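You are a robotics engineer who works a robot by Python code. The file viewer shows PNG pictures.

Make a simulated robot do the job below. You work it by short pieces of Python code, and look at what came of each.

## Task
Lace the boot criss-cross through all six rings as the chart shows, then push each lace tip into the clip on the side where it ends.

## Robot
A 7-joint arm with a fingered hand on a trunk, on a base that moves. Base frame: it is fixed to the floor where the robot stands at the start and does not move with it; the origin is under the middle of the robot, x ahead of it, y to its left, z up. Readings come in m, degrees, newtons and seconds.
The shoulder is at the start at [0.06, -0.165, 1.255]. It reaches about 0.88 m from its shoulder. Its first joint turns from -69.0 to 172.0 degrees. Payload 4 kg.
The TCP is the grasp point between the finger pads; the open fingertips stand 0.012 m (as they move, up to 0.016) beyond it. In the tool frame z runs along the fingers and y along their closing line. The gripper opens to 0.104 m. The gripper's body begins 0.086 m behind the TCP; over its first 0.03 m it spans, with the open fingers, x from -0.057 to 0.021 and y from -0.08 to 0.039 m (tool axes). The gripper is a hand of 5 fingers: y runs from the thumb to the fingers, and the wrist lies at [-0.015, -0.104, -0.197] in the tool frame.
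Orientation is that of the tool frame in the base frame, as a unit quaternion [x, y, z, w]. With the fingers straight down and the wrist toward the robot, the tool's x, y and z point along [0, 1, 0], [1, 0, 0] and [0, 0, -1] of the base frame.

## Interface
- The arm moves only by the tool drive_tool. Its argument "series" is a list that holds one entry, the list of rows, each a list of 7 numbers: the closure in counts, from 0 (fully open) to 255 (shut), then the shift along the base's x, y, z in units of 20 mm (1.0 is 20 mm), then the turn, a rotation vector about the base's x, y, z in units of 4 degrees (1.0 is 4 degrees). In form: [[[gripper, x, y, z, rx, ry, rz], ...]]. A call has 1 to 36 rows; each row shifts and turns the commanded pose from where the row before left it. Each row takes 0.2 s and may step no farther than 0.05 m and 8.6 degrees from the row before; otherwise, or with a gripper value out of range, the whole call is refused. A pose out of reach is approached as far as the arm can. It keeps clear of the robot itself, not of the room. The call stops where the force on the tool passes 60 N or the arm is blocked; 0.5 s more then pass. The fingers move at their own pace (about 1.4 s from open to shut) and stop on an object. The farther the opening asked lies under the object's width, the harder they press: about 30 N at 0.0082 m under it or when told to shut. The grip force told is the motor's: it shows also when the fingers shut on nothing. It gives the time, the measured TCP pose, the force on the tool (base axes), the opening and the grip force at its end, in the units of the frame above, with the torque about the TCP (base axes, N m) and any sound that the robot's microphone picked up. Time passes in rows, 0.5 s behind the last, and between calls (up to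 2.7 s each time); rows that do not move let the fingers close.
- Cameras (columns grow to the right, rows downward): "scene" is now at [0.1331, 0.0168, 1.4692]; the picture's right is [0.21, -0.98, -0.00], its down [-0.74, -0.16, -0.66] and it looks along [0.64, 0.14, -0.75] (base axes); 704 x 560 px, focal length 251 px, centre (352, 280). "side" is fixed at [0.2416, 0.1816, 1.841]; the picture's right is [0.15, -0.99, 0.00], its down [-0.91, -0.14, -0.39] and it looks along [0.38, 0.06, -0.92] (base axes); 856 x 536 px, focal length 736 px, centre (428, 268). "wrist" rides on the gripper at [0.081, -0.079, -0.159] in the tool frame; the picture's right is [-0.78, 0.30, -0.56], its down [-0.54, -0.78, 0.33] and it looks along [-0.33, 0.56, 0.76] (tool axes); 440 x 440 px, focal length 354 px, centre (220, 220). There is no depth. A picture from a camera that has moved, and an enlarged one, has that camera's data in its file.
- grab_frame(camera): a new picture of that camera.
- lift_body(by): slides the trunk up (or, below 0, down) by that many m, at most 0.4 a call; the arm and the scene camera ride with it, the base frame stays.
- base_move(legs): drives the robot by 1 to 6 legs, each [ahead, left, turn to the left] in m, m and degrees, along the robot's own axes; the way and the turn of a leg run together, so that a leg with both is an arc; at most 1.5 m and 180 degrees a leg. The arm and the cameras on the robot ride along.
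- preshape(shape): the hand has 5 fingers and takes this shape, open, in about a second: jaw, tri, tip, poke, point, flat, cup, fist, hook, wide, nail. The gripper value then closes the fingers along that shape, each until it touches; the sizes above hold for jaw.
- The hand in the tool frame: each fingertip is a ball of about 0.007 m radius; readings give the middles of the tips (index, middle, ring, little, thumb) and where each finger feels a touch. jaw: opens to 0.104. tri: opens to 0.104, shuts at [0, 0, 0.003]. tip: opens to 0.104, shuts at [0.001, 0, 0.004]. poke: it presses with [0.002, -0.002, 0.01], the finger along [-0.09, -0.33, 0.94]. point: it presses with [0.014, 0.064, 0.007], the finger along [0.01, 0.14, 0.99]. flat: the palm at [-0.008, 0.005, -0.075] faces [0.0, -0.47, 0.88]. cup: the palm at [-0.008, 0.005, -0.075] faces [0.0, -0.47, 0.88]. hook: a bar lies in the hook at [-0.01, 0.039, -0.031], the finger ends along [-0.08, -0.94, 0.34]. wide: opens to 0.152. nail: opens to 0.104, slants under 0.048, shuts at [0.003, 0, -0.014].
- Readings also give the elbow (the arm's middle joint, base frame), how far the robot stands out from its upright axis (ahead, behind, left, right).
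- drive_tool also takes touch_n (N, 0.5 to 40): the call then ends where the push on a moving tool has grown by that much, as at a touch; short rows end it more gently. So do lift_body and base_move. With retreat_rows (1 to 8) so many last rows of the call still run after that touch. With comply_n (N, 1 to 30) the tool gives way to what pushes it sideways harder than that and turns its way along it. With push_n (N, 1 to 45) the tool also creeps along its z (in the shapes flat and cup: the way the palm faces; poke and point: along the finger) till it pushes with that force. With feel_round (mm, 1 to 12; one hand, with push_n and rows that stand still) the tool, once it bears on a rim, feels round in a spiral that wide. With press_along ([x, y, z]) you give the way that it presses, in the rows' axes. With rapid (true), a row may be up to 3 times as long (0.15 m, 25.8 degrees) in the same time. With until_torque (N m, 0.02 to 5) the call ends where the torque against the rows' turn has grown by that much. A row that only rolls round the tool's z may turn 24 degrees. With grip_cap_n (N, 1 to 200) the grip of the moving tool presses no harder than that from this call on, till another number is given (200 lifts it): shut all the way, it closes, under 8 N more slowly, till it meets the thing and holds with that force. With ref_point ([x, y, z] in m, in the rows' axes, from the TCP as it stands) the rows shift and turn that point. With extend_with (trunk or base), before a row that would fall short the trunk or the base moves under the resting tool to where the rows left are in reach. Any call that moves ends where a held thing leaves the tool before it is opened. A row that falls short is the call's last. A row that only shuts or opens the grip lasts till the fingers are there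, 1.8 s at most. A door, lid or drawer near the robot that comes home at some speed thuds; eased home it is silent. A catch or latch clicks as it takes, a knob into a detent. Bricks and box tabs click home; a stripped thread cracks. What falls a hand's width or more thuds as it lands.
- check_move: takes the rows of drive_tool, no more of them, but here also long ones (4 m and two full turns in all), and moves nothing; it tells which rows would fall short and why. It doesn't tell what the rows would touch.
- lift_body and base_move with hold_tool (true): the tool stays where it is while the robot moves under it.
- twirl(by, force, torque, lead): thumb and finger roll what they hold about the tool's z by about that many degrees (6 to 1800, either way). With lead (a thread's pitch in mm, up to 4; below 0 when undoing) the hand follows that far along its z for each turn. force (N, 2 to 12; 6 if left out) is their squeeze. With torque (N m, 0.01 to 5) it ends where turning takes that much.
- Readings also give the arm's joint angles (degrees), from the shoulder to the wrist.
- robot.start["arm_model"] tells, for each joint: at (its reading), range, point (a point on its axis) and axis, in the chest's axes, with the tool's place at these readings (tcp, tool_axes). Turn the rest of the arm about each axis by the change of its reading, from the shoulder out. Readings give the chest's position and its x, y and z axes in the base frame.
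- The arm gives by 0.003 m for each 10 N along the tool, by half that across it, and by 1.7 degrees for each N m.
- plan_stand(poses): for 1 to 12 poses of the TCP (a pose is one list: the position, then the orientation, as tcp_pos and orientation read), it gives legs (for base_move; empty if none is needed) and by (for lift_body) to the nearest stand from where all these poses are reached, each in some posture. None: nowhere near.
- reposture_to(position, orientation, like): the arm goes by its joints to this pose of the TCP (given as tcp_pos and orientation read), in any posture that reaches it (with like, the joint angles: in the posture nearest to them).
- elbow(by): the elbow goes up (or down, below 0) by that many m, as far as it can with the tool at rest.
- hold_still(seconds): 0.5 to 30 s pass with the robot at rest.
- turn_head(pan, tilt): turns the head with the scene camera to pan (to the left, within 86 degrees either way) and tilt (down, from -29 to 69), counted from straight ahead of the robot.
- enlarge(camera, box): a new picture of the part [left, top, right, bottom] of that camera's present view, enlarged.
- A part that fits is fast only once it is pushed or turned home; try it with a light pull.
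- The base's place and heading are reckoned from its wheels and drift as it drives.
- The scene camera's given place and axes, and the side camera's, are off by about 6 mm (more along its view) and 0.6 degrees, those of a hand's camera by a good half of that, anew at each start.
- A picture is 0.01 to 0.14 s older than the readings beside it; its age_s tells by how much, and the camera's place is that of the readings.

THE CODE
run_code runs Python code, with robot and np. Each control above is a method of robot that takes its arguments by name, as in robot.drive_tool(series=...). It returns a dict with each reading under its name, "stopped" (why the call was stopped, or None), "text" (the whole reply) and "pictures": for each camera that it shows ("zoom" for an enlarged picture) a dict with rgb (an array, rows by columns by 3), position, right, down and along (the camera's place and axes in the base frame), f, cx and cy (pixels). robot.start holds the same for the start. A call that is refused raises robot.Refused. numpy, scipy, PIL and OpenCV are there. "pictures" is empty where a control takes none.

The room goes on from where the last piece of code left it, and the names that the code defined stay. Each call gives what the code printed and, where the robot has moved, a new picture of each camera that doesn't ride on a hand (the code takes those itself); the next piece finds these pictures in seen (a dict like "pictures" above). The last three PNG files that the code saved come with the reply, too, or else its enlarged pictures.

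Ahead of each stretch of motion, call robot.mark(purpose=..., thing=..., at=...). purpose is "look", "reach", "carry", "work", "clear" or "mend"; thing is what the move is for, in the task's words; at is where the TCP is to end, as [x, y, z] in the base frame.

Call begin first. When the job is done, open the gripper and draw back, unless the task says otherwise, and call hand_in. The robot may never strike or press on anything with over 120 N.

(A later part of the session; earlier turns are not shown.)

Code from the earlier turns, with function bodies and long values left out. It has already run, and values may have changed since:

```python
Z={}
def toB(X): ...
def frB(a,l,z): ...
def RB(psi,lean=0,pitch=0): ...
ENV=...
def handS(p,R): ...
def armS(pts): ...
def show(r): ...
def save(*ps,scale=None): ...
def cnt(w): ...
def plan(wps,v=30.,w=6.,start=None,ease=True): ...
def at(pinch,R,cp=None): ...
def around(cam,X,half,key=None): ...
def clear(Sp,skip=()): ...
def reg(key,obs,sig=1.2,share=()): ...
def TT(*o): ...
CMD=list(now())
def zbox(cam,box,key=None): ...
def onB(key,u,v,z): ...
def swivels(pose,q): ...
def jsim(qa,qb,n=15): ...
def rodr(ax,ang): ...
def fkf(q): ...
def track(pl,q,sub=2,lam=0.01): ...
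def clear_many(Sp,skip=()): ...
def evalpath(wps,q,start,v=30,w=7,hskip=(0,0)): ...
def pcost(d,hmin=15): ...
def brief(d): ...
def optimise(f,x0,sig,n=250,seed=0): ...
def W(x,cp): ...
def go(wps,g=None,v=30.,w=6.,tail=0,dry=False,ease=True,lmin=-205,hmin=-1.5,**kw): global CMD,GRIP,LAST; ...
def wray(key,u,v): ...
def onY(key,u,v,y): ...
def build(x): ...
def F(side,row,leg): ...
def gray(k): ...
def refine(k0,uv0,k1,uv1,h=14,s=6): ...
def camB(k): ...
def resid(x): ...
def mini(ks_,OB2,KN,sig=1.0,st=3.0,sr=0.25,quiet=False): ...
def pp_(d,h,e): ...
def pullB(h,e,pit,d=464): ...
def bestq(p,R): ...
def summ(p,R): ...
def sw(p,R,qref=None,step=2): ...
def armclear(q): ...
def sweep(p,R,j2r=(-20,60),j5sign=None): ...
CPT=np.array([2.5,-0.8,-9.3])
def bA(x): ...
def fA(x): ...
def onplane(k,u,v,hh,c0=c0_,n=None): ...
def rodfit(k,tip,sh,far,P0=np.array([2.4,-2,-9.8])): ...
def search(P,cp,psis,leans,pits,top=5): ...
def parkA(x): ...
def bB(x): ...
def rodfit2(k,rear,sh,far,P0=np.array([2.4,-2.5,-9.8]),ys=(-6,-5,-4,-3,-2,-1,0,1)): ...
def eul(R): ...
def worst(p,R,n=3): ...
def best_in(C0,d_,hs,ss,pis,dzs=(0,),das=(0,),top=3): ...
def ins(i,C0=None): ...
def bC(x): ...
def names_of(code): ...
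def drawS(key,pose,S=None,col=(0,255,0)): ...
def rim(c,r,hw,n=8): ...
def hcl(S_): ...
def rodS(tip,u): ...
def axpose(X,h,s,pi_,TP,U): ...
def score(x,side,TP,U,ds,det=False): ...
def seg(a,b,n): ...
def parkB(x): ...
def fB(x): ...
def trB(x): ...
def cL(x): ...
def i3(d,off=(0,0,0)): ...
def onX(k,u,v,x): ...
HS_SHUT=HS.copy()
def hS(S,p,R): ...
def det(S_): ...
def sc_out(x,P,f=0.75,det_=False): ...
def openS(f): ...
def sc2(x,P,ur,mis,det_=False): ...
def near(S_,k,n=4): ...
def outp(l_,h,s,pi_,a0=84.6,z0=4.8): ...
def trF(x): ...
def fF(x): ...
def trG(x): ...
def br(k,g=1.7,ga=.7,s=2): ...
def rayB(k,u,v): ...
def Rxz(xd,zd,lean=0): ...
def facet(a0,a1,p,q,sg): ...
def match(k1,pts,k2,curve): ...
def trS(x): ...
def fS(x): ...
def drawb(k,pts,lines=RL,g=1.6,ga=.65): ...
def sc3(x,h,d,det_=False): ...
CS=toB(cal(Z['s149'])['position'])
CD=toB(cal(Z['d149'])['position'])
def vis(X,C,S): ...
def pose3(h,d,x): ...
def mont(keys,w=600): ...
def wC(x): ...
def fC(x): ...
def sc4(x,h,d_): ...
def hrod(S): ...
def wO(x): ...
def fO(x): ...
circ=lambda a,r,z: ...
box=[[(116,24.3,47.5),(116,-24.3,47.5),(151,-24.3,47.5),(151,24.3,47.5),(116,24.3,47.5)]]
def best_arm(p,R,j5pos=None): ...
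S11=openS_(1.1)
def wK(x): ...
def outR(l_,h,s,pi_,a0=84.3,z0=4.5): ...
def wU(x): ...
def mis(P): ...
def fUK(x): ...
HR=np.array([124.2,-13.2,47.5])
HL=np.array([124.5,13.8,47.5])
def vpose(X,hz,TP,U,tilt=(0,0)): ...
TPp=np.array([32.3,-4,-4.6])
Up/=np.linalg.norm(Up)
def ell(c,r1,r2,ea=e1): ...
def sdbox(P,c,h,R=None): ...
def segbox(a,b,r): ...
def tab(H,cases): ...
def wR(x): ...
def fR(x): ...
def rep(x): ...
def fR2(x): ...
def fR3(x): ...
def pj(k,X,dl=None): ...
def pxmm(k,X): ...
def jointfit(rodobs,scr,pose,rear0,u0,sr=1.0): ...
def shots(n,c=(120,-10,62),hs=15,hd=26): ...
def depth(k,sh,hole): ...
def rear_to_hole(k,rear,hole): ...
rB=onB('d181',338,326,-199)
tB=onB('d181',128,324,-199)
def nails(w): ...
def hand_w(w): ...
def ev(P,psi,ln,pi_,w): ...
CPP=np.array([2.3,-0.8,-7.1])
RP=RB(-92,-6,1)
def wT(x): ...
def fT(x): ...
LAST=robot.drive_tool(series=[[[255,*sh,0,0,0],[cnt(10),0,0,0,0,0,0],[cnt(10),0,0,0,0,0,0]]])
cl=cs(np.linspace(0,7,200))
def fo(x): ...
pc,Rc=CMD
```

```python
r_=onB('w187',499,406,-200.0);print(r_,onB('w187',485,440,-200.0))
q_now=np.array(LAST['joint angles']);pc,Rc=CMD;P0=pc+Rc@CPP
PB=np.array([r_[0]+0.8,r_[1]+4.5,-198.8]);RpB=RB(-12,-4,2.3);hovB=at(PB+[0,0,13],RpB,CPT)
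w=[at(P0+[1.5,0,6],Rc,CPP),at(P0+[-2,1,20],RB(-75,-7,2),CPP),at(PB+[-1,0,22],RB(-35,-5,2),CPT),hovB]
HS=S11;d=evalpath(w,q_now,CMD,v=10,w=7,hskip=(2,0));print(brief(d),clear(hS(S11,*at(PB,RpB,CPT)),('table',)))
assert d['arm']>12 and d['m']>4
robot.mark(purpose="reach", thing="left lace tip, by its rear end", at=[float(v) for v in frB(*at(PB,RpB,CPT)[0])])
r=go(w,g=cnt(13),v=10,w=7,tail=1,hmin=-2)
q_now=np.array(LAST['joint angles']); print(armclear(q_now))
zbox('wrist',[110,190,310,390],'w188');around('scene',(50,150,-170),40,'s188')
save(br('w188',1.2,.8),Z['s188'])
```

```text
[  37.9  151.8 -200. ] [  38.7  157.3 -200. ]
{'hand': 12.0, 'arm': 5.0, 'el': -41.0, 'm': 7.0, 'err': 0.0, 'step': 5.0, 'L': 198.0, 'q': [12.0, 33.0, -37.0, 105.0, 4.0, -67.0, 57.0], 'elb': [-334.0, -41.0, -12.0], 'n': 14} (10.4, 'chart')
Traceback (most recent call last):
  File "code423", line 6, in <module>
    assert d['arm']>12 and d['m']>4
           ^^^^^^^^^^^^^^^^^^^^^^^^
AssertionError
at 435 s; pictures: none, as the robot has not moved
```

```python
for psi in (-12,-20,-26):
    P=at(PB,RB(psi,-4,2.3),CPT);o=[x for x in sweep(*P) if -30<x[0][0]<30 and x[0][5]<0 and x[1][2]<30]
    print(psi,clear(hS(S11,*P),('table',)),[(int(e_[1]),int(e_[2]),round(c[0])) for q,e_,c in o[::max(1,len(o)//8)]])
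RpB=RB(-22,-4,2.3);hovB=at(PB+[0,0,13],RpB,CPT);dnB=at(PB,RpB,CPT)
def wN(x): return [at(P0+[1.5,0,6],Rc,CPP)]+W(x,CPT)+[hovB]
def fN(x):
    d=evalpath(wN(x),q_now,CMD,v=12,w=7,hskip=(2,1));o2,P2=track(plan([dnB],8,4,start=hovB),d['q']);ac=min(clear(armS(p_),('wall',))[0] for p_ in P2)
    return pcost(d,hmin=9)+8*max(0,24-ac)
x0=np.array([46,155,-178,-75,-8,6, 40,158,-175,-40,-6,6.])
xN,c=optimise(fN,x0,[4,4,4,8,5,5]*2,n=300);print(np.round(xN),c);d=evalpath(wN(xN),q_now,CMD,v=12,w=7,hskip=(2,1));print(brief(d))
o2,P2=track(plan([dnB],8,4,start=hovB),d['q']);print(np.round(o2[-1]),armclear(o2[-1,:7]))
```

```text
-12 (10.4, 'chart') [(-75, 24, 0), (-46, -7, 5), (-9, -33, 11), (34, -53, 18), (82, -65, 26), (133, -69, 35), (184, -65, 37), (234, -53, 37)]
-20 (11.4, 'chart') [(-69, 24, 2), (-42, -7, 10), (-6, -33, 23), (36, -52, 31), (83, -65, 39), (134, -69, 48), (185, -65, 53), (235, -52, 53)]
-26 (12.5, 'chart') [(-64, 24, 4), (-38, -7, 13), (-3, -33, 26), (38, -52, 40), (85, -64, 49), (135, -68, 57), (186, -64, 65), (235, -52, 65)]
[  47.  154. -188.  -81.   -3.   -0.   44.  155. -186.  -49.   -3.   -8.] 165.03625413670827
{'hand': 10.0, 'arm': 24.0, 'el': -8.0, 'm': 7.0, 'err': 0.0, 'step': 5.0, 'L': 165.0, 'q': [10.0, 26.0, -33.0, 105.0, -4.0, -74.0, 61.0], 'elb': [-341.0, -8.0, -32.0], 'n': 13}
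[   9.   26.  -33.  103.   -5.  -72.   61. -344.   -6.  -33.   41.    0.] (24.0, 'plate')
at 435 s; pictures: none, as the robot has not moved
```

```python
x=np.array([47,154,-182,-78,-4,1, 43,155,-180,-48,-4,-4.])
d=evalpath(wN(x),q_now,CMD,v=12,w=7,hskip=(2,1));print(brief(d));assert d['arm']>16
robot.mark(purpose="reach", thing="left lace tip, by its rear end", at=[float(v) for v in frB(*dnB[0])])
r=go(wN(x),g=cnt(13),v=10,w=7,tail=1,hmin=-2)
q_now=np.array(LAST['joint angles']); print(armclear(q_now))
zbox('wrist',[110,190,310,390],'w188');around('side',(-20,80,-100),130,'d188')
save(br('w188',1.2,.8),Z['d188'])
```

```text
{'hand': 14.0, 'arm': 24.0, 'el': -12.0, 'm': 7.0, 'err': 0.0, 'step': 5.0, 'L': 171.0, 'q': [10.0, 27.0, -34.0, 105.0, -4.0, -74.0, 62.0], 'elb': [-339.0, -12.0, -29.0], 'n': 13}
rows 14 hand ((4.4, 'table'), 0, 13) elbow l min -12 joint margin 7 err 0.2 arm (22.9, 'plate') end [  10.   27.  -34.  105.   -4.  -74.   62. -339.  -12.  -29.]
t 437.6 stop None tcpB [  39.7  155.4 -196.9] F [1.2, 0.2, -0.2] w 0.013 gf 0.0 q [10.5, 26.5, -34.0, 104.5, -4.1, -73.8, 62.1] elbow [-340.  -10.  -26.] tips [0.0032, 0.0147, -0.0131] [0.0019, -0.0132, -0.0149] chestz 1.2554
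    joints allow a turn about the tool's z of: [100.0, -240.0]
read-cmd [ 0.63  1.28 -1.74] [0.14 0.01 0.09]
(22.7, 'plate')
at 438 s; pictures: scene, side, v0.png, v1.png
```

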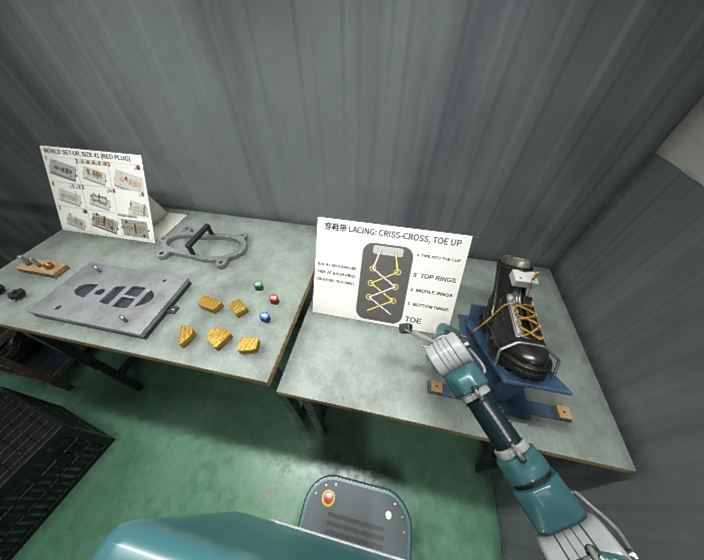

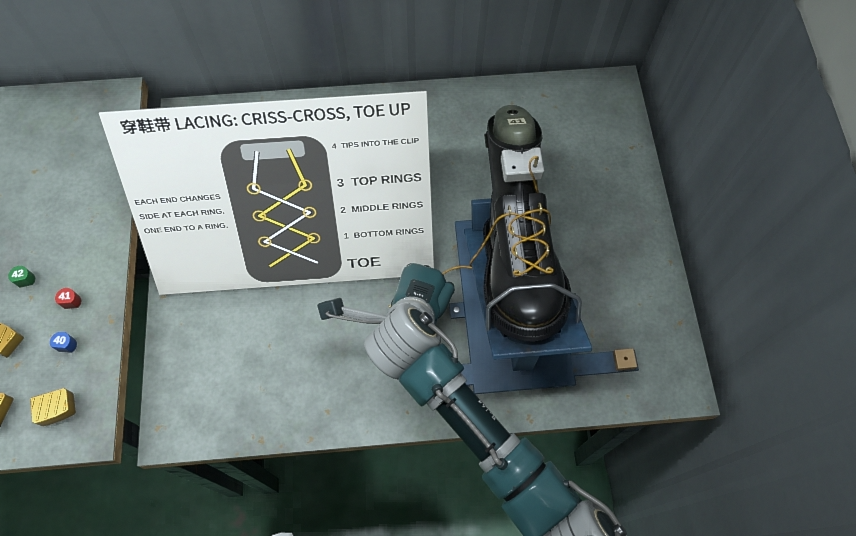

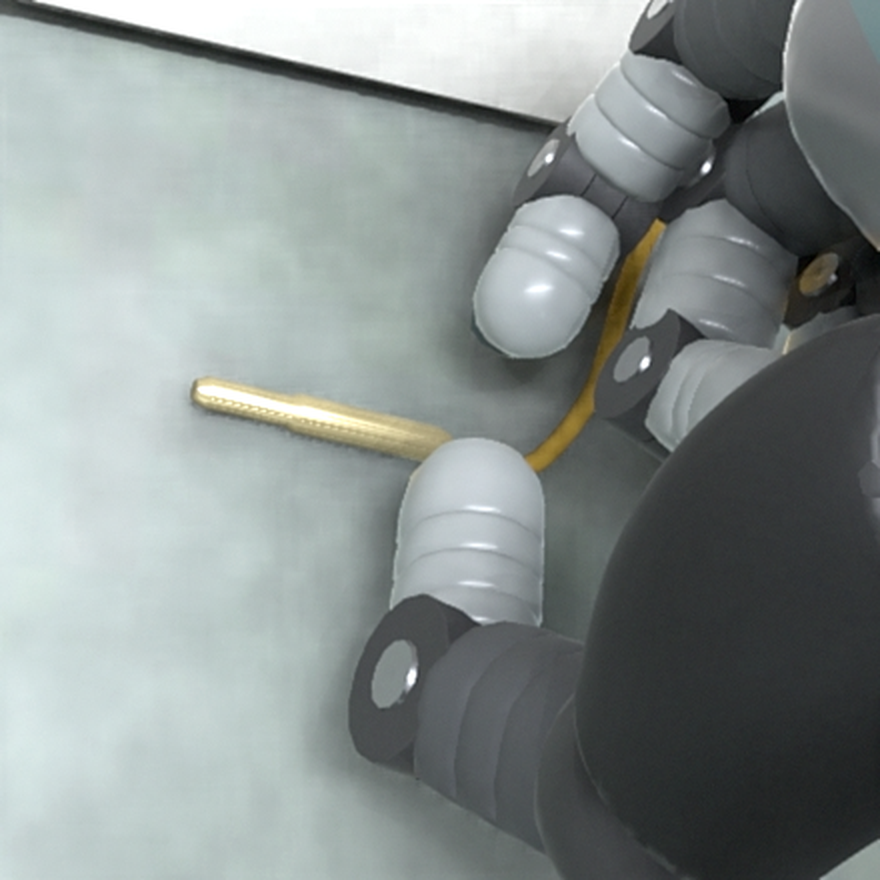

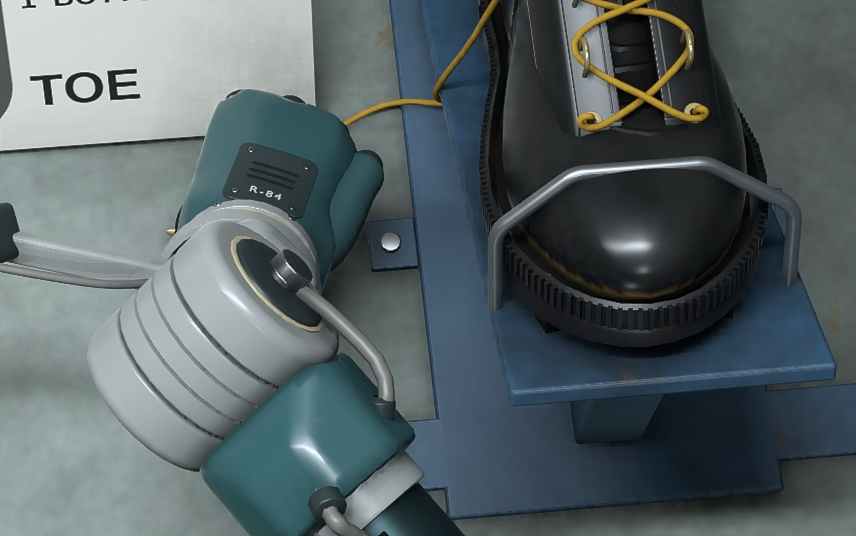

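```python
for z in (-198,-199.5,-201):
    t_=onB('w188',192,390,z); s_=onB('w188',297,414,z); m_=onB('w188',432,446,z);u=(t_-m_)/np.linalg.norm(t_-m_)
    print(z,t_,s_,'head',np.degrees(np.arctan2(u[1],u[0])),'tip-sh',np.linalg.norm(t_-s_),'rear',t_-33.8*u,'pinch',t_-28.8*u)
print(TT(('w188',192,390),('d188',166,231)))
```

```text
-198 [  41.8  188.1 -198. ] [  40.4  174.5 -198. ] head 83.65980825409011 tip-sh 13.671868928570074 rear [  38.0674  154.5067 -198.    ] pinch [  38.6196  159.4761 -198.    ]
-199.5 [  42.3  187.5 -199.5] [  40.9  173.8 -199.5] head 83.69839126476516 tip-sh 13.771347065556068 rear [  38.59    153.9042 -199.5   ] pinch [  39.1388  158.874  -199.5   ]
-201 [  42.8  187.  -201. ] [  41.3  173.1 -201. ] head 83.60264587247723 tip-sh 13.980700983856288 rear [  39.0339  153.4105 -201.    ] pinch [  39.591   158.3793 -201.    ]
(array([  40.4,  189.8, -193.7]), [0.0, 0.0])
at 438 s; pictures: none, as the robot has not moved
```

```python
P=np.array([38.9,159.0,-198.8]);RpB=RB(-16,-4,2.3)
r=go([at(P+[0,0,4.5],RpB,CPT),at(P+[0,0,-5.0],RpB,CPT)],v=2.3,w=2.2,hmin=-7,touch_n=2,ease=False)
zbox('wrist',[130,210,290,370],'w189')
save(br('w189',1.2,.8))
```

```text
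rows 9 hand ((-5.5, 'table'), 8, 9) elbow l min -23 joint margin 39 err 0.0 arm (16.7, 'plate') end [  10.   29.  -35.  103.   -1.  -68.   59. -341.  -21.  -25.]
t 439.9 stop stopped in row 9: the force on the tool changed by as much as was asked; the commanded pose now lies on the row's line, as far along as the tool got tcpB [  41.1  158.1 -208.4] F [0.2, -0.8, 0.3] w 0.0125 gf 0.1 q [10.6, 28.1, -35.1, 102.8, -1.3, -68.5, 58.2] elbow [-341.  -17.  -24.] tips [0.0032, 0.0147, -0.0131] [0.0027, -0.014, -0.0154] chestz 1.2554
    touch: [-, -, -, -, [-0.0003, -0.0129, -0.0068]]
    joints allow a turn about the tool's z of: [120.0, -230.0]
    stopped in row 9: the force on the tool changed by as much as was asked; the commanded pose now lies on the row's line, as far along as the tool got
read-cmd [1.6  1.16 4.76] [-0.2   0.15 -0.15]
CMD reset to reading
at 440 s; pictures: scene, side, v0.png
```

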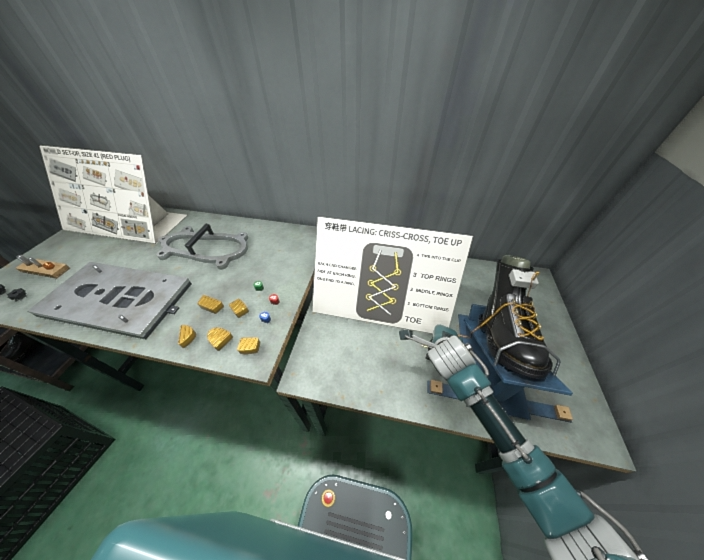

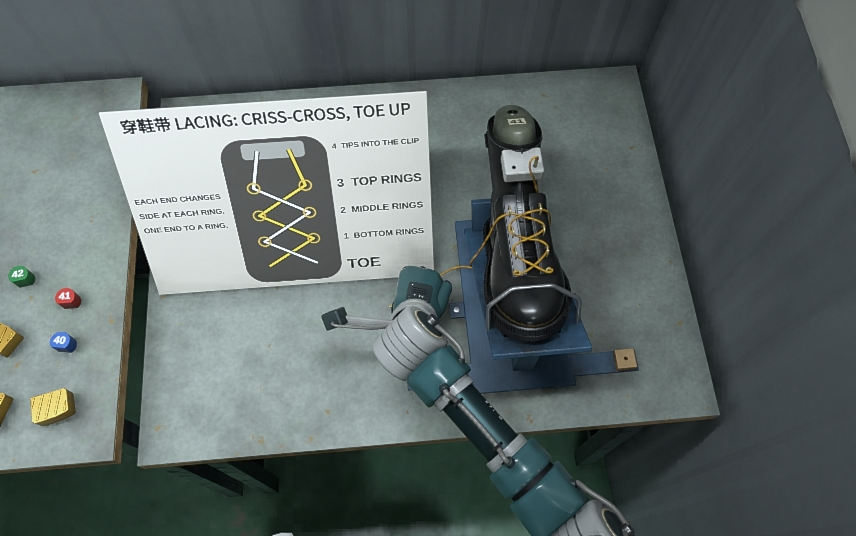

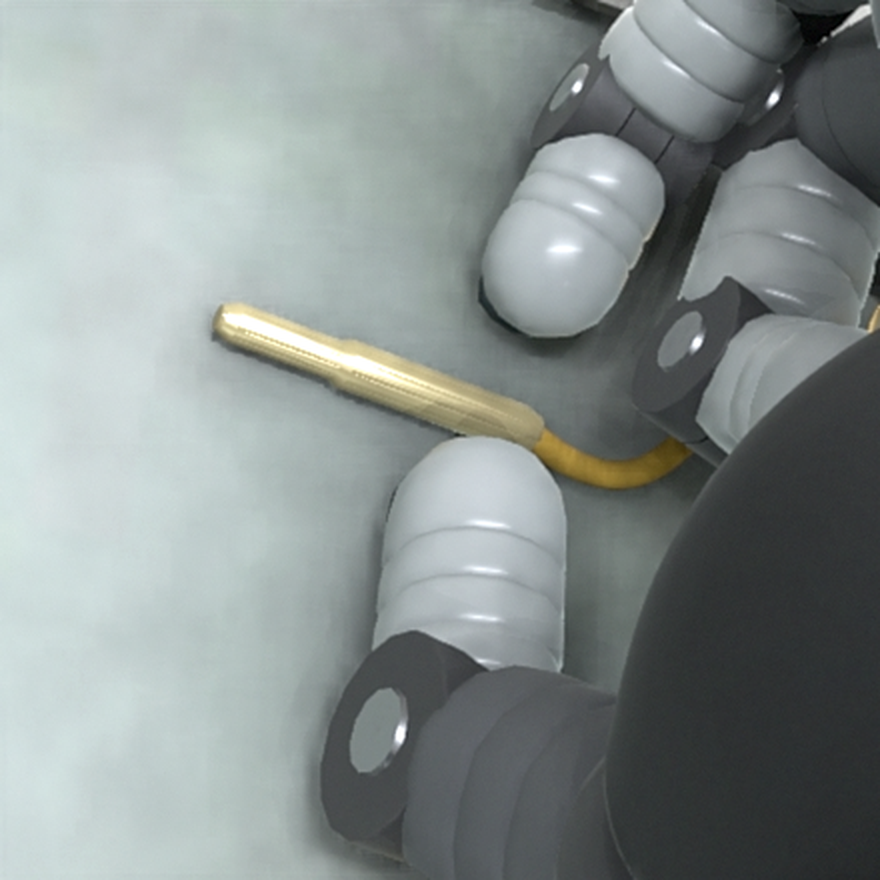

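```python
nz=CMD[1].T@np.array([0,0,1.]); c0_=np.array([-0.3,-12.9,-7.0])
t_=onplane('w189',214,322,2.15,c0_,nz); r_=onplane('w189',541,434,2.15,c0_,nz); print(t_,r_,np.linalg.norm(t_-r_), np.degrees(np.arctan2(t_[1]-r_[1],t_[0]-r_[0])))
```

```text
[30.7657 -6.2886 -6.8558] [-4.2558  0.4271 -8.902 ] 35.71832914406136 -10.855239462358679
at 440 s; pictures: none, as the robot has not moved
```

```python
Pn=CMD[0]+CMD[1]@CPT
Rq=RB(-15,-3.5,2.2)
r=go([at(Pn-CMD[1][:,0]*1.2,Rq,CPT)],v=2,w=2,tail=2,hmin=-8,push_n=3,ease=False)
r=robot.drive_tool(series=[[[255,0,0,0,0,0,0]]*4],grip_cap_n=5,push_n=3); LAST=r;GRIP=255; show(r);HS=HS_SHUT
zbox('wrist',[130,210,290,370],'w190')
save(br('w190',1.2,.8))
```

```text
rows 3 hand ((-0.8, 'table'), 0, 1) elbow l min -22 joint margin 41 err 0.0 arm (15.2, 'plate') end [  11.   29.  -35.  103.   -0.  -68.   57. -338.  -22.  -24.]
t 440.6 stop None tcpB [  41.   158.8 -209.5] F [-0.8, 0.7, 2.1] w 0.0133 gf 0.0 q [10.6, 28.6, -35.2, 102.8, -0.4, -67.6, 57.5] elbow [-343.  -19.  -22.] tips [0.003, 0.0138, -0.0138] [0.0033, -0.0144, -0.0157] chestz 1.2555
    mean force: [-0.42, 0.69, 2.05]
    touch: [-, -, -, -, [-0.001, -0.0157, -0.0078]]
    joints allow a turn about the tool's z of: [120.0, -230.0]
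read-cmd [ 0.18  1.93 -1.03] [ 0.38 -0.15  0.  ]
CMD reset to reading
t 441.9 stop None tcpB [  40.4  157.1 -209.2] F [1.3, -0.9, 2.0] w 0.0008 gf 5.1 q [10.6, 28.7, -35.1, 102.8, -0.4, -67.6, 57.5] elbow [-338.  -20.  -23.] tips [0.0053, 0.0049, -0.014] [0.0029, -0.0097, -0.0163] chestz 1.2554
    mean force: [0.16, -0.15, 3.2]
    touch: [[0.0025, 0.0002, -0.0089], -, -, -, [0.0032, -0.0043, -0.0099]]
    joints allow a turn about the tool's z of: [120.0, -230.0]
at 442 s; pictures: scene, side, v0.png
```

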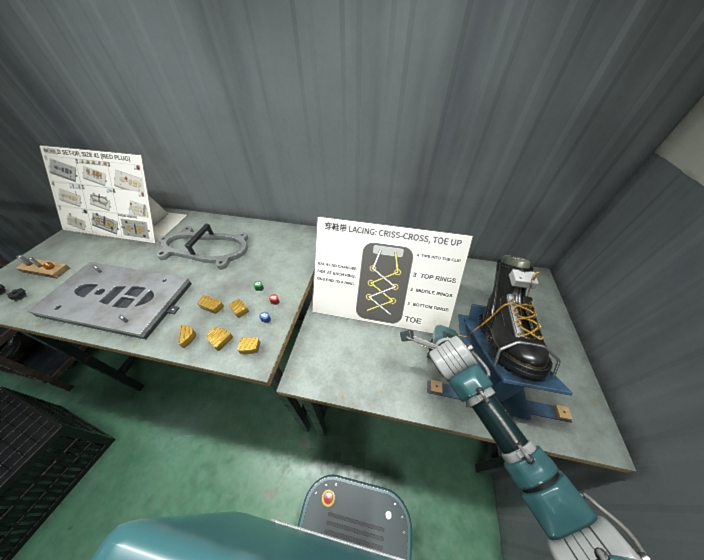

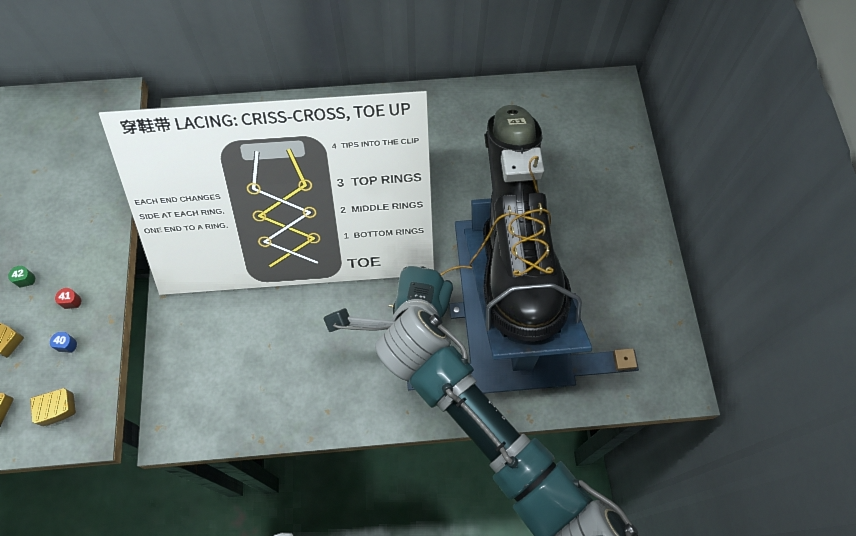

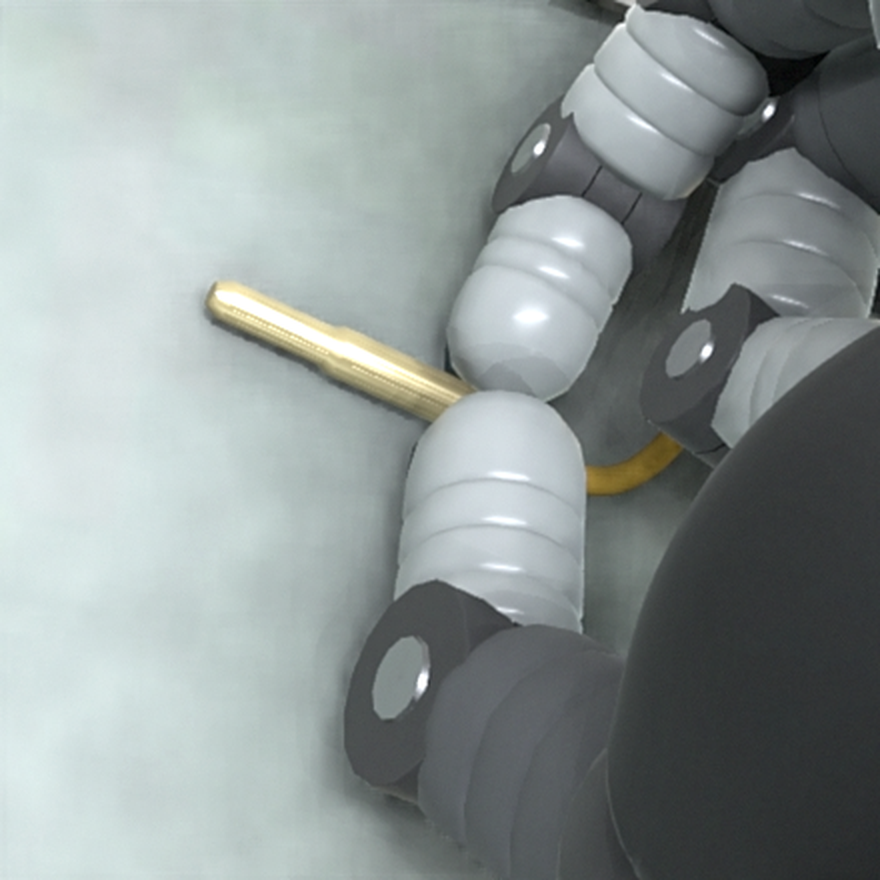

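```python
robot.mark(purpose="carry", thing="lace tip to the left hole of the clip", at=[float(v) for v in frB(*vpose(HL+[0,0,5],-55,TPp,Up)[0])])
CMD[0]=toB(np.array(LAST['tcp_pos']))+np.array([0.0,0,-1.0])
pc,Rc=CMD
r=go([(pc+np.array([-2,1,20.]),Rc)],v=8,w=3,hmin=-8)
zbox('wrist',[150,240,250,340],'w191');save(br('w191',1.2,.8))
def visq(X,C,pose):
    S=handS(*pose);S=np.vstack([S[:66][S[:66,3]>2],S[66:69]]);return vis(X,C,S)
for hz_ in (-44,-48,-52,-56,-60,-66,-74):
    P=vpose(HL+[0,0,6],hz_,TPp,Up)
    print(hz_,[clear(handS(*vpose(HL-[0,0,D],hz_,TPp,Up))) for D in (0,16)],'hole',visq(HL,CD,P),'tip',visq(HL+[0,0,6],CD,P),visq(HL+[0,0,16],CD,P),'scene',visq(HL+[0,0,6],CS,P))
```

```text
rows 5 hand ((-0.1, 'table'), 0, 5) elbow l min -26 joint margin 38 err 0.0 arm (15.6, 'plate') end [  11.   30.  -35.  106.    1.  -71.   57. -337.  -26.  -22.]
t 443.4 stop None tcpB [  38.2  157.7 -190.6] F [0.0, -0.1, -0.1] w 0.0 gf 5.2 q [10.9, 29.2, -34.4, 106.0, 0.6, -70.8, 56.8] elbow [-338.  -23.  -17.] tips [0.0053, 0.0049, -0.014] [0.0029, -0.0097, -0.0163] chestz 1.2554
    touch: [[0.0022, -0.001, -0.0096], -, -, -, [0.0021, -0.0045, -0.0104]]
    joints allow a turn about the tool's z of: [100.0, -230.0]
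read-cmd [-0.13 -0.46 -0.4 ] [-0.  0. -0.]
-44 [(-0.4, 'tipR'), (-0.7, 'tipR')] hole 1.6 tip 2.4 0.3 scene -13.7
-48 [(0.5, 'tipR'), (0.2, 'tipR')] hole 5.3 tip 3.2 -0.1 scene -18.4
-52 [(1.4, 'tipR'), (1.1, 'tipR')] hole 4.2 tip 2.3 -0.5 scene -20.5
-56 [(2.3, 'tipR'), (2.0, 'tipR')] hole 2.9 tip 1.5 -1.3 scene -21.2
-60 [(3.1, 'tipR'), (2.9, 'tipR')] hole 1.6 tip 0.4 -2.2 scene -21.8
-66 [(4.1, 'tipR'), (4.0, 'tipR')] hole -0.2 tip -1.6 -3.5 scene -16.9
-74 [(5.1, 'tipR'), (5.0, 'tipR')] hole -3.3 tip -4.2 -5.3 scene -7.9
at 443 s; pictures: scene, side, v0.png
```

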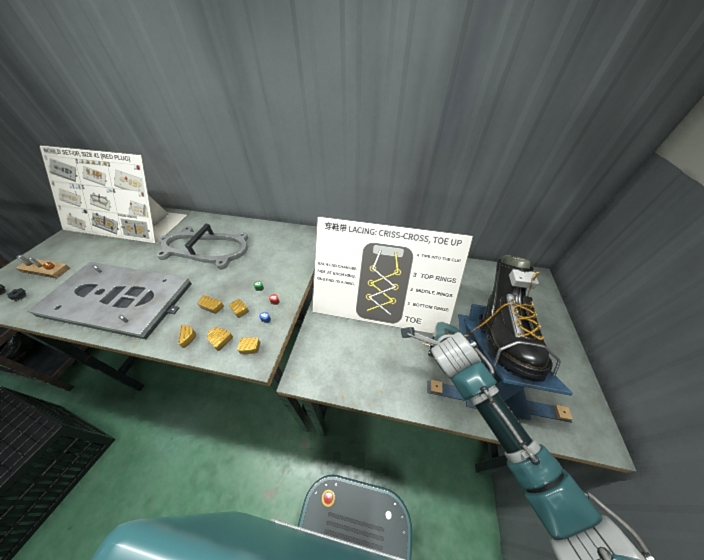

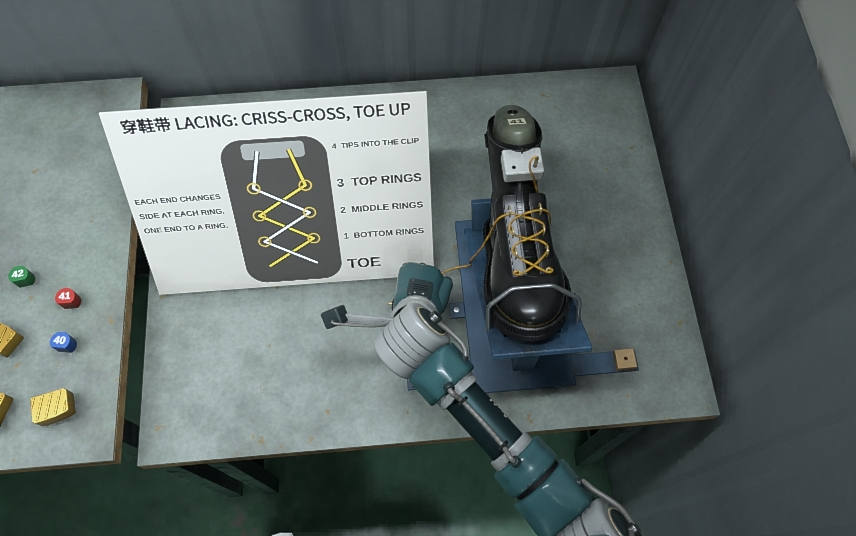

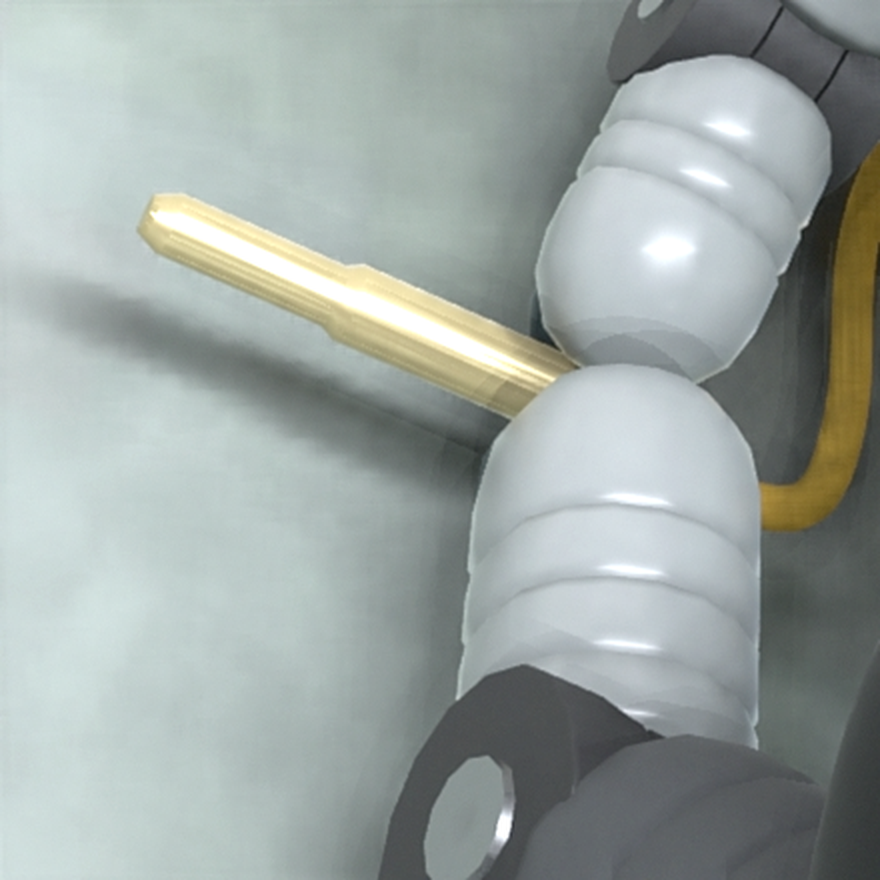

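```python
rodfit('w191',(140,216),(345,300),(535,391))
ENV['tipR']=(np.array([123,-8,60.]),np.array([7,8.5,16.]),None)
pk=np.array([2.4,-2.0,-9.8]);TIPt=np.array([31.3,-3.5,-6.0]);UT=(TIPt-pk)/np.linalg.norm(TIPt-pk);rear_t=TIPt-34*UT
hz=-54;q_now=np.array(LAST['joint angles']);st=tuple(CMD)
stg=vpose((105,21,61),hz,TIPt,UT);hovL=vpose(HL+[0,0,6],hz,TIPt,UT);endL=vpose(HL-[0,0,17],hz,TIPt,UT);print(eul(stg[1]),clear(handS(*endL)))
def wL(x): return W(x,pk)+[stg]
x=np.array([36,152,-95,-10,10,3, 55,118,10,5,38,4, 88,62,82,20,66,4.])
d=evalpath(wL(x),q_now,st,v=26,w=6.5,hskip=(1,0));print(brief(d));print(np.round(d['o'][::2]))
pl=plan(wL(x),26,6.5,start=st);print([clear(handS(p,R)) for p,R in zip(pl[0],pl[1])])
o2,P2=track(plan([hovL,endL],8,4,start=stg),d['q']);print(np.round(o2[-1]),armclear(o2[-1,:7]))
```

```text
y -6 tip [33.6 -6.  -8.4] u [ 0.993 -0.112  0.037] L 31.5 tip-sh 13.39
y -5 tip [32.9 -5.  -6.3] u [ 0.991 -0.082  0.107] L 30.8 tip-sh 13.23
y -4 tip [32.2 -4.  -4.1] u [ 0.982 -0.05   0.18 ] L 30.4 tip-sh 13.14
y -3 tip [31.5 -3.  -2. ] u [ 0.967 -0.017  0.253] L 30.1 tip-sh 13.13
y -2 tip [30.8 -2.   0.2] u [0.946 0.016 0.325] L 30.1 tip-sh 13.21
y -1 tip [30.1 -1.   2.3] u [0.918 0.049 0.394] L 30.3 tip-sh 13.37
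y 0 tip [29.4  0.   4.5] u [0.884 0.081 0.46 ] L 30.6 tip-sh 13.63
y 1 tip [28.7  1.   6.6] u [0.846 0.112 0.521] L 31.2 tip-sh 13.97
y 2 tip [28.   2.   8.8] u [0.805 0.14  0.576] L 31.9 tip-sh 14.4
P [ 2.3386 -2.4787 -9.5975]
[14.3 82.  21.5] (5.0, 'clip')
{'hand': 24.0, 'arm': 21.0, 'el': -150.0, 'm': 9.0, 'err': 0.0, 'step': 7.0, 'L': 548.0, 'q': [43.0, 59.0, -63.0, 122.0, -23.0, -74.0, 6.0], 'elb': [-274.0, -150.0, 138.0], 'n': 18}
[[  12.   30.  -35.  108.    1.  -74.   56. -332.  -26.  -20.   36.    0.]
 [  17.   30.  -37.  113.    1.  -85.   50. -308.  -29.  -11.   30.    0.]
 [  23.   31.  -40.  117.   -0.  -96.   43. -277.  -31.    3.   19.    0.]
 [  31.   32.  -44.  119.   -2. -103.   34. -247.  -37.   24.   12.    0.]
 [  37.   34.  -48.  120.   -3. -106.   24. -224.  -46.   48.    9.    0.]
 [  42.   37.  -53.  121.   -6. -105.   16. -215.  -64.   72.   10.    0.]
 [  45.   42.  -56.  122.  -10. -100.    9. -217.  -86.   95.   15.    0.]
 [  45.   50.  -60.  123.  -15.  -90.    5. -239. -117.  113.   21.    0.]
 [  44.   57.  -62.  123.  -21.  -78.    6. -267. -144.  133.   21.    0.]]
[(29.4, 'table'), (37.5, 'plate'), (41.4, 'plate'), (53.2, 'sole'), (60.3, 'vamp'), (69.7, 'lowL'), (75.6, 'lowL'), (75.8, 'legL'), (79.2, 'toe'), (81.2, 'lowL'), (79.0, 'rings'), (69.5, 'clip'), (60.5, 'clip'), (52.7, 'clip'), (46.1, 'clip'), (38.5, 'tipR'), (29.2, 'tipR'), (24.1, 'tipR')]
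[  42.   57.  -64.  116.  -26.  -70.    9. -271. -143.  127.   28.    0.] (47.1, 'toe')
at 443 s; pictures: none, as the robot has not moved
```

```python
import inspect
print(CMD[0], eul(CMD[1]) if True else '')
print(x, hz, TIPt, UT)
```

```text
[  38.3718  158.1221 -190.2477] [-14.9  -3.9   2.2]
[ 36. 152. -95. -10.  10.   3.  55. 118.  10.   5.  38.   4.  88.  62.  82.  20.  66.   4.] -54 [31.3 -3.5 -6. ] [ 0.9902 -0.0514  0.1302]
at 443 s; pictures: none, as the robot has not moved
```

```python
robot.mark(purpose="carry", thing="left lace tip to the left clip hole", at=[float(v) for v in frB(stg[0])])
r=go(wL(x),v=26,w=6.5,tail=1,hmin=8,grip_cap_n=15)
print(CMD[0],eul(CMD[1]))
```

```text
Traceback (most recent call last):
  File "code433", line 2, in <module>
    robot.mark(purpose="carry", thing="left lace tip to the left clip hole", at=[float(v) for v in frB(stg[0])])
                                                                                                   ~~~^^^^^^^^
TypeError: frB() missing 2 required positional arguments: 'l' and 'z'
at 443 s; pictures: none, as the robot has not moved
```

```python
robot.mark(purpose="carry", thing="left lace tip to the left clip hole", at=[float(v) for v in frB(*stg[0])])
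r=go(wL(x),v=26,w=6.5,tail=1,hmin=8,grip_cap_n=15)
print(CMD[0],eul(CMD[1]))
```

```text
rows 19 hand ((24.1, 'tipR'), 17, 18) elbow l min -150 joint margin 9 err 0.3 arm (21.5, 'plate') end [  43.   59.  -63.  122.  -23.  -74.    6. -274. -150.  138.]
t 447.4 stop None tcpB [112.4  15.1  93.4] F [-0.6, 0.2, -0.5] w 0.0 gf 14.7 q [42.5, 58.0, -62.6, 122.4, -23.1, -74.7, 5.0] elbow [-275. -148.  134.] tips [0.0041, 0.004, -0.0134] [0.0032, -0.0093, -0.0148] chestz 1.2551
    touch: [[0.002, -0.0007, -0.0083], -, -, -, [0.0023, -0.0039, -0.0087]]
    joints allow a turn about the tool's z of: [200.0, -180.0]
read-cmd [0.01 1.12 1.96] [-0.4   0.24  0.06]
[112.4178  13.9766  91.3906] [14.3 82.  21.5]
at 447 s; pictures: scene, side
```

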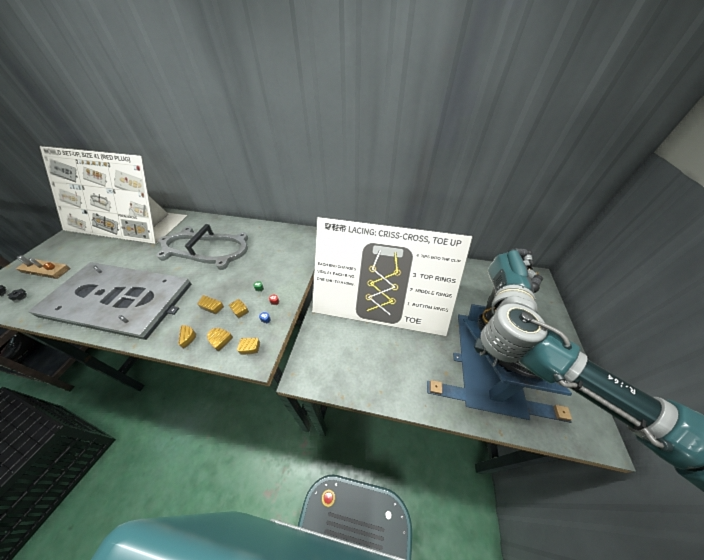

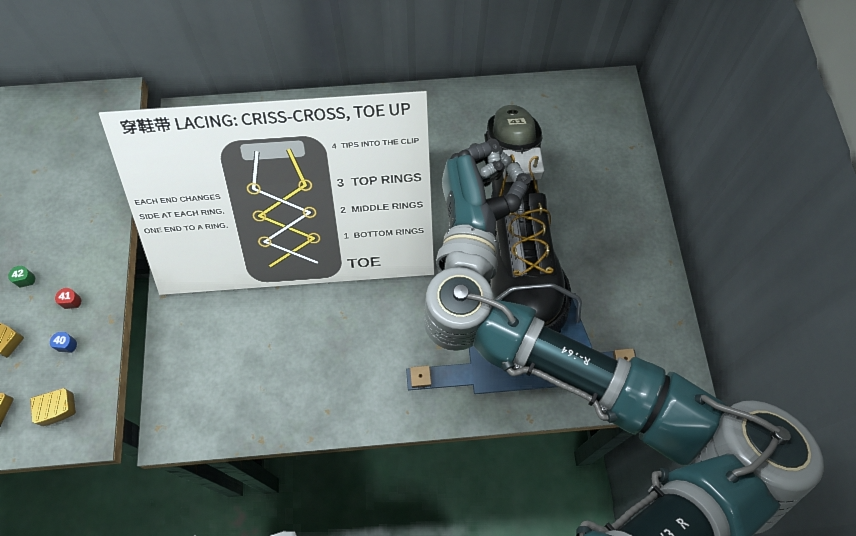

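```python
n=192
zbox('wrist',[110,170,350,410],'w%d'%n);zbox('wrist',[140,220,260,340],'w%db'%n);around('side',np.array((112,14,65.)),34,'d%d'%n)
Z['d192']['dl']=Z['d172']['dl']
pc,Rc=CMD;pts=[HL,HR,pc+Rc@TIPt,pc+Rc@rear_t]
save(br('w192',1.2,.8),br('w192b',1.2,.8),drawb('d192',pts,[],1.1,.85))
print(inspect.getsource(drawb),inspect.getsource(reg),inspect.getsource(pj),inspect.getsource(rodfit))
```

```text
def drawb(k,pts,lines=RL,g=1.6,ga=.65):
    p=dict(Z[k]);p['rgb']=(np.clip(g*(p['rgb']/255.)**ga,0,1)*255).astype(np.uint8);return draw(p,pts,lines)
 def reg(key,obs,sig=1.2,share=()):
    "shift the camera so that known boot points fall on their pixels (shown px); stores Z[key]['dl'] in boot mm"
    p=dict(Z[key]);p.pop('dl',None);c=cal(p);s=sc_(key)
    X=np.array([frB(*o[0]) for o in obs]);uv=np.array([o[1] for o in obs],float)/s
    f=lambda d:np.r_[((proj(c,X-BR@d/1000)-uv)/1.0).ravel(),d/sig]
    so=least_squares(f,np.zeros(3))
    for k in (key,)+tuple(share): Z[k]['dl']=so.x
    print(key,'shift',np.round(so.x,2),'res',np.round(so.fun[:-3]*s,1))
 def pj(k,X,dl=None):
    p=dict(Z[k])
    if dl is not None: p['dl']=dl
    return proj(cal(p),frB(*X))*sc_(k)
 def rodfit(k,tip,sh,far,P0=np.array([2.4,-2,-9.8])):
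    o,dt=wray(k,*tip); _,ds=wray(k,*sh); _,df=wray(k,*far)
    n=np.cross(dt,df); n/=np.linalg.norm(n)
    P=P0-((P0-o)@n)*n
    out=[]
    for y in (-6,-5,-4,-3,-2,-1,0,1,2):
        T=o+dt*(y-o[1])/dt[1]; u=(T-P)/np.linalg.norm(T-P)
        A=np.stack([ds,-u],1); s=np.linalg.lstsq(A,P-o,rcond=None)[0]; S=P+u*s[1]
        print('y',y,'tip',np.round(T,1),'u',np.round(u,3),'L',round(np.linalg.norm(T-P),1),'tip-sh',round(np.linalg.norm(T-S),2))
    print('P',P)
at 448 s; pictures: v0.png, v1.png, v2.png
```

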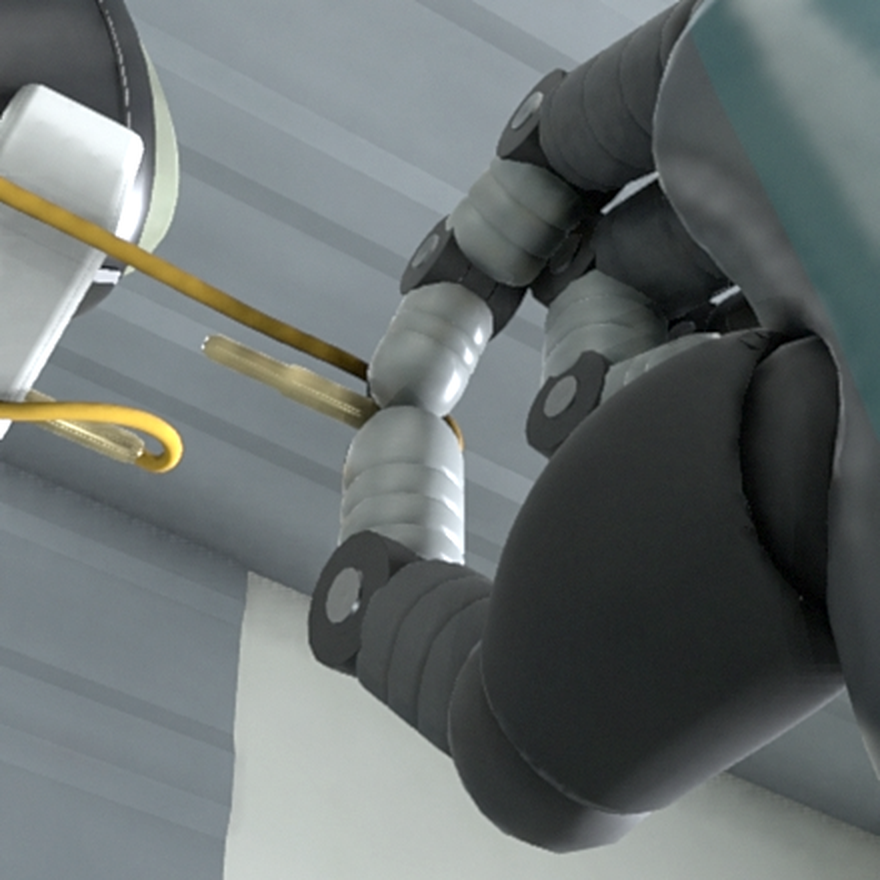

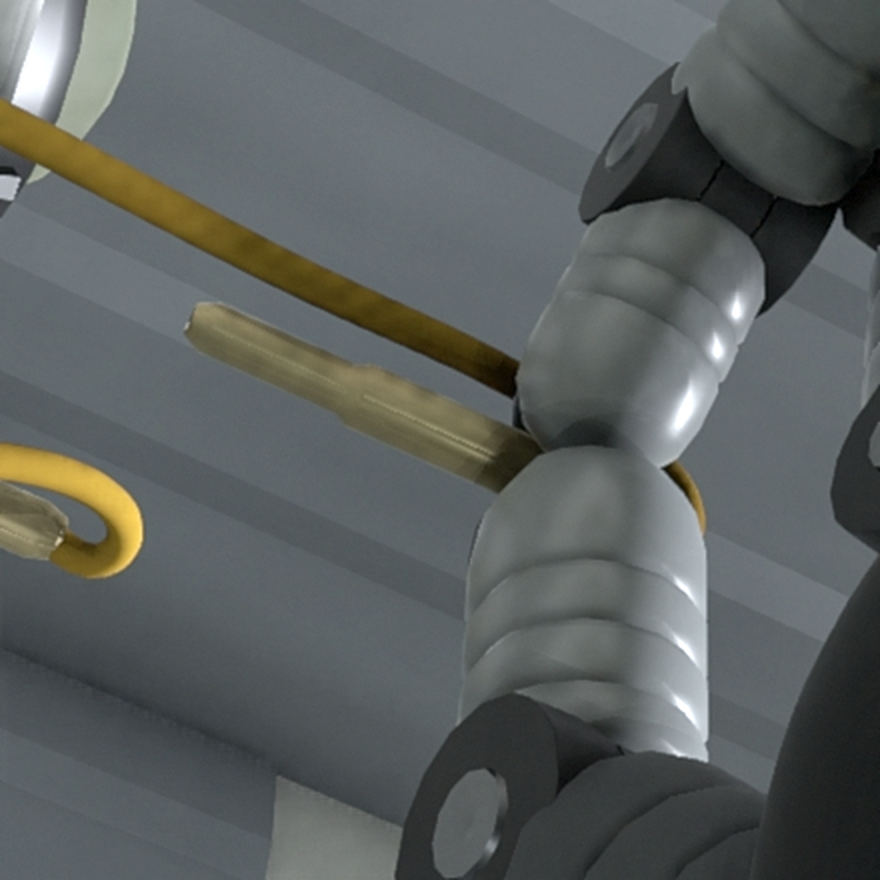

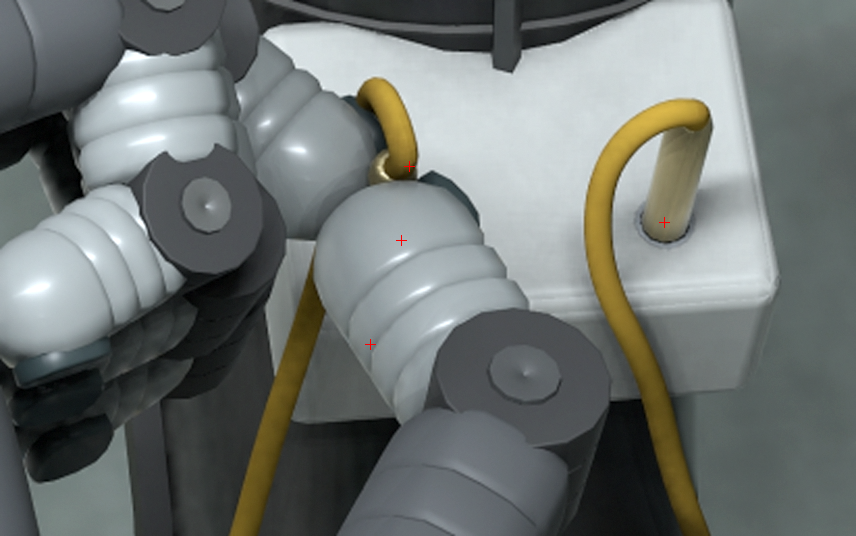

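```python
around('side',np.array((116,20,75.)),52,'d193');Z['d193']['dl']=Z['d172']['dl']
zbox('wrist',[30,130,230,330],'w193')
around('scene',np.array((112,14,65.)),45,'s193');Z['s193']['dl']=Z['s172']['dl']
print(Z['d172']['dl'],Z['s172']['dl'])
print(box)
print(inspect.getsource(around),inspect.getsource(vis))
save(drawb('d193',[HL,HR],box if isinstance(box,list) else [box],1.1,.85),drawb('w193',[HL,HR],box if isinstance(box,list) else [box],1.2,.8),drawb('s193',[HL,HR],[],1.1,.85))
```

```text
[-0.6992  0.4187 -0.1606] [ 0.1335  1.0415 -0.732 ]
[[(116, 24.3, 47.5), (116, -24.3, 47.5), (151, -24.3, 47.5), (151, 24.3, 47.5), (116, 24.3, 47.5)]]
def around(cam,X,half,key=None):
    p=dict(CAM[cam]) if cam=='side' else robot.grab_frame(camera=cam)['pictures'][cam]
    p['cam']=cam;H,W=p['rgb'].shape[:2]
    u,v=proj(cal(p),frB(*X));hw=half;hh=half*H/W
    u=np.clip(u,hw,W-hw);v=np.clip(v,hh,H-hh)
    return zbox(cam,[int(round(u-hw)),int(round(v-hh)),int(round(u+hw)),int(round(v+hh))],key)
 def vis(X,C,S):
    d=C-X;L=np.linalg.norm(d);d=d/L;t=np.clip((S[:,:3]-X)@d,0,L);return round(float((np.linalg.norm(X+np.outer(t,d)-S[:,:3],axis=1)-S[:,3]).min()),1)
at 448 s; pictures: v0.png, v1.png, v2.png
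```

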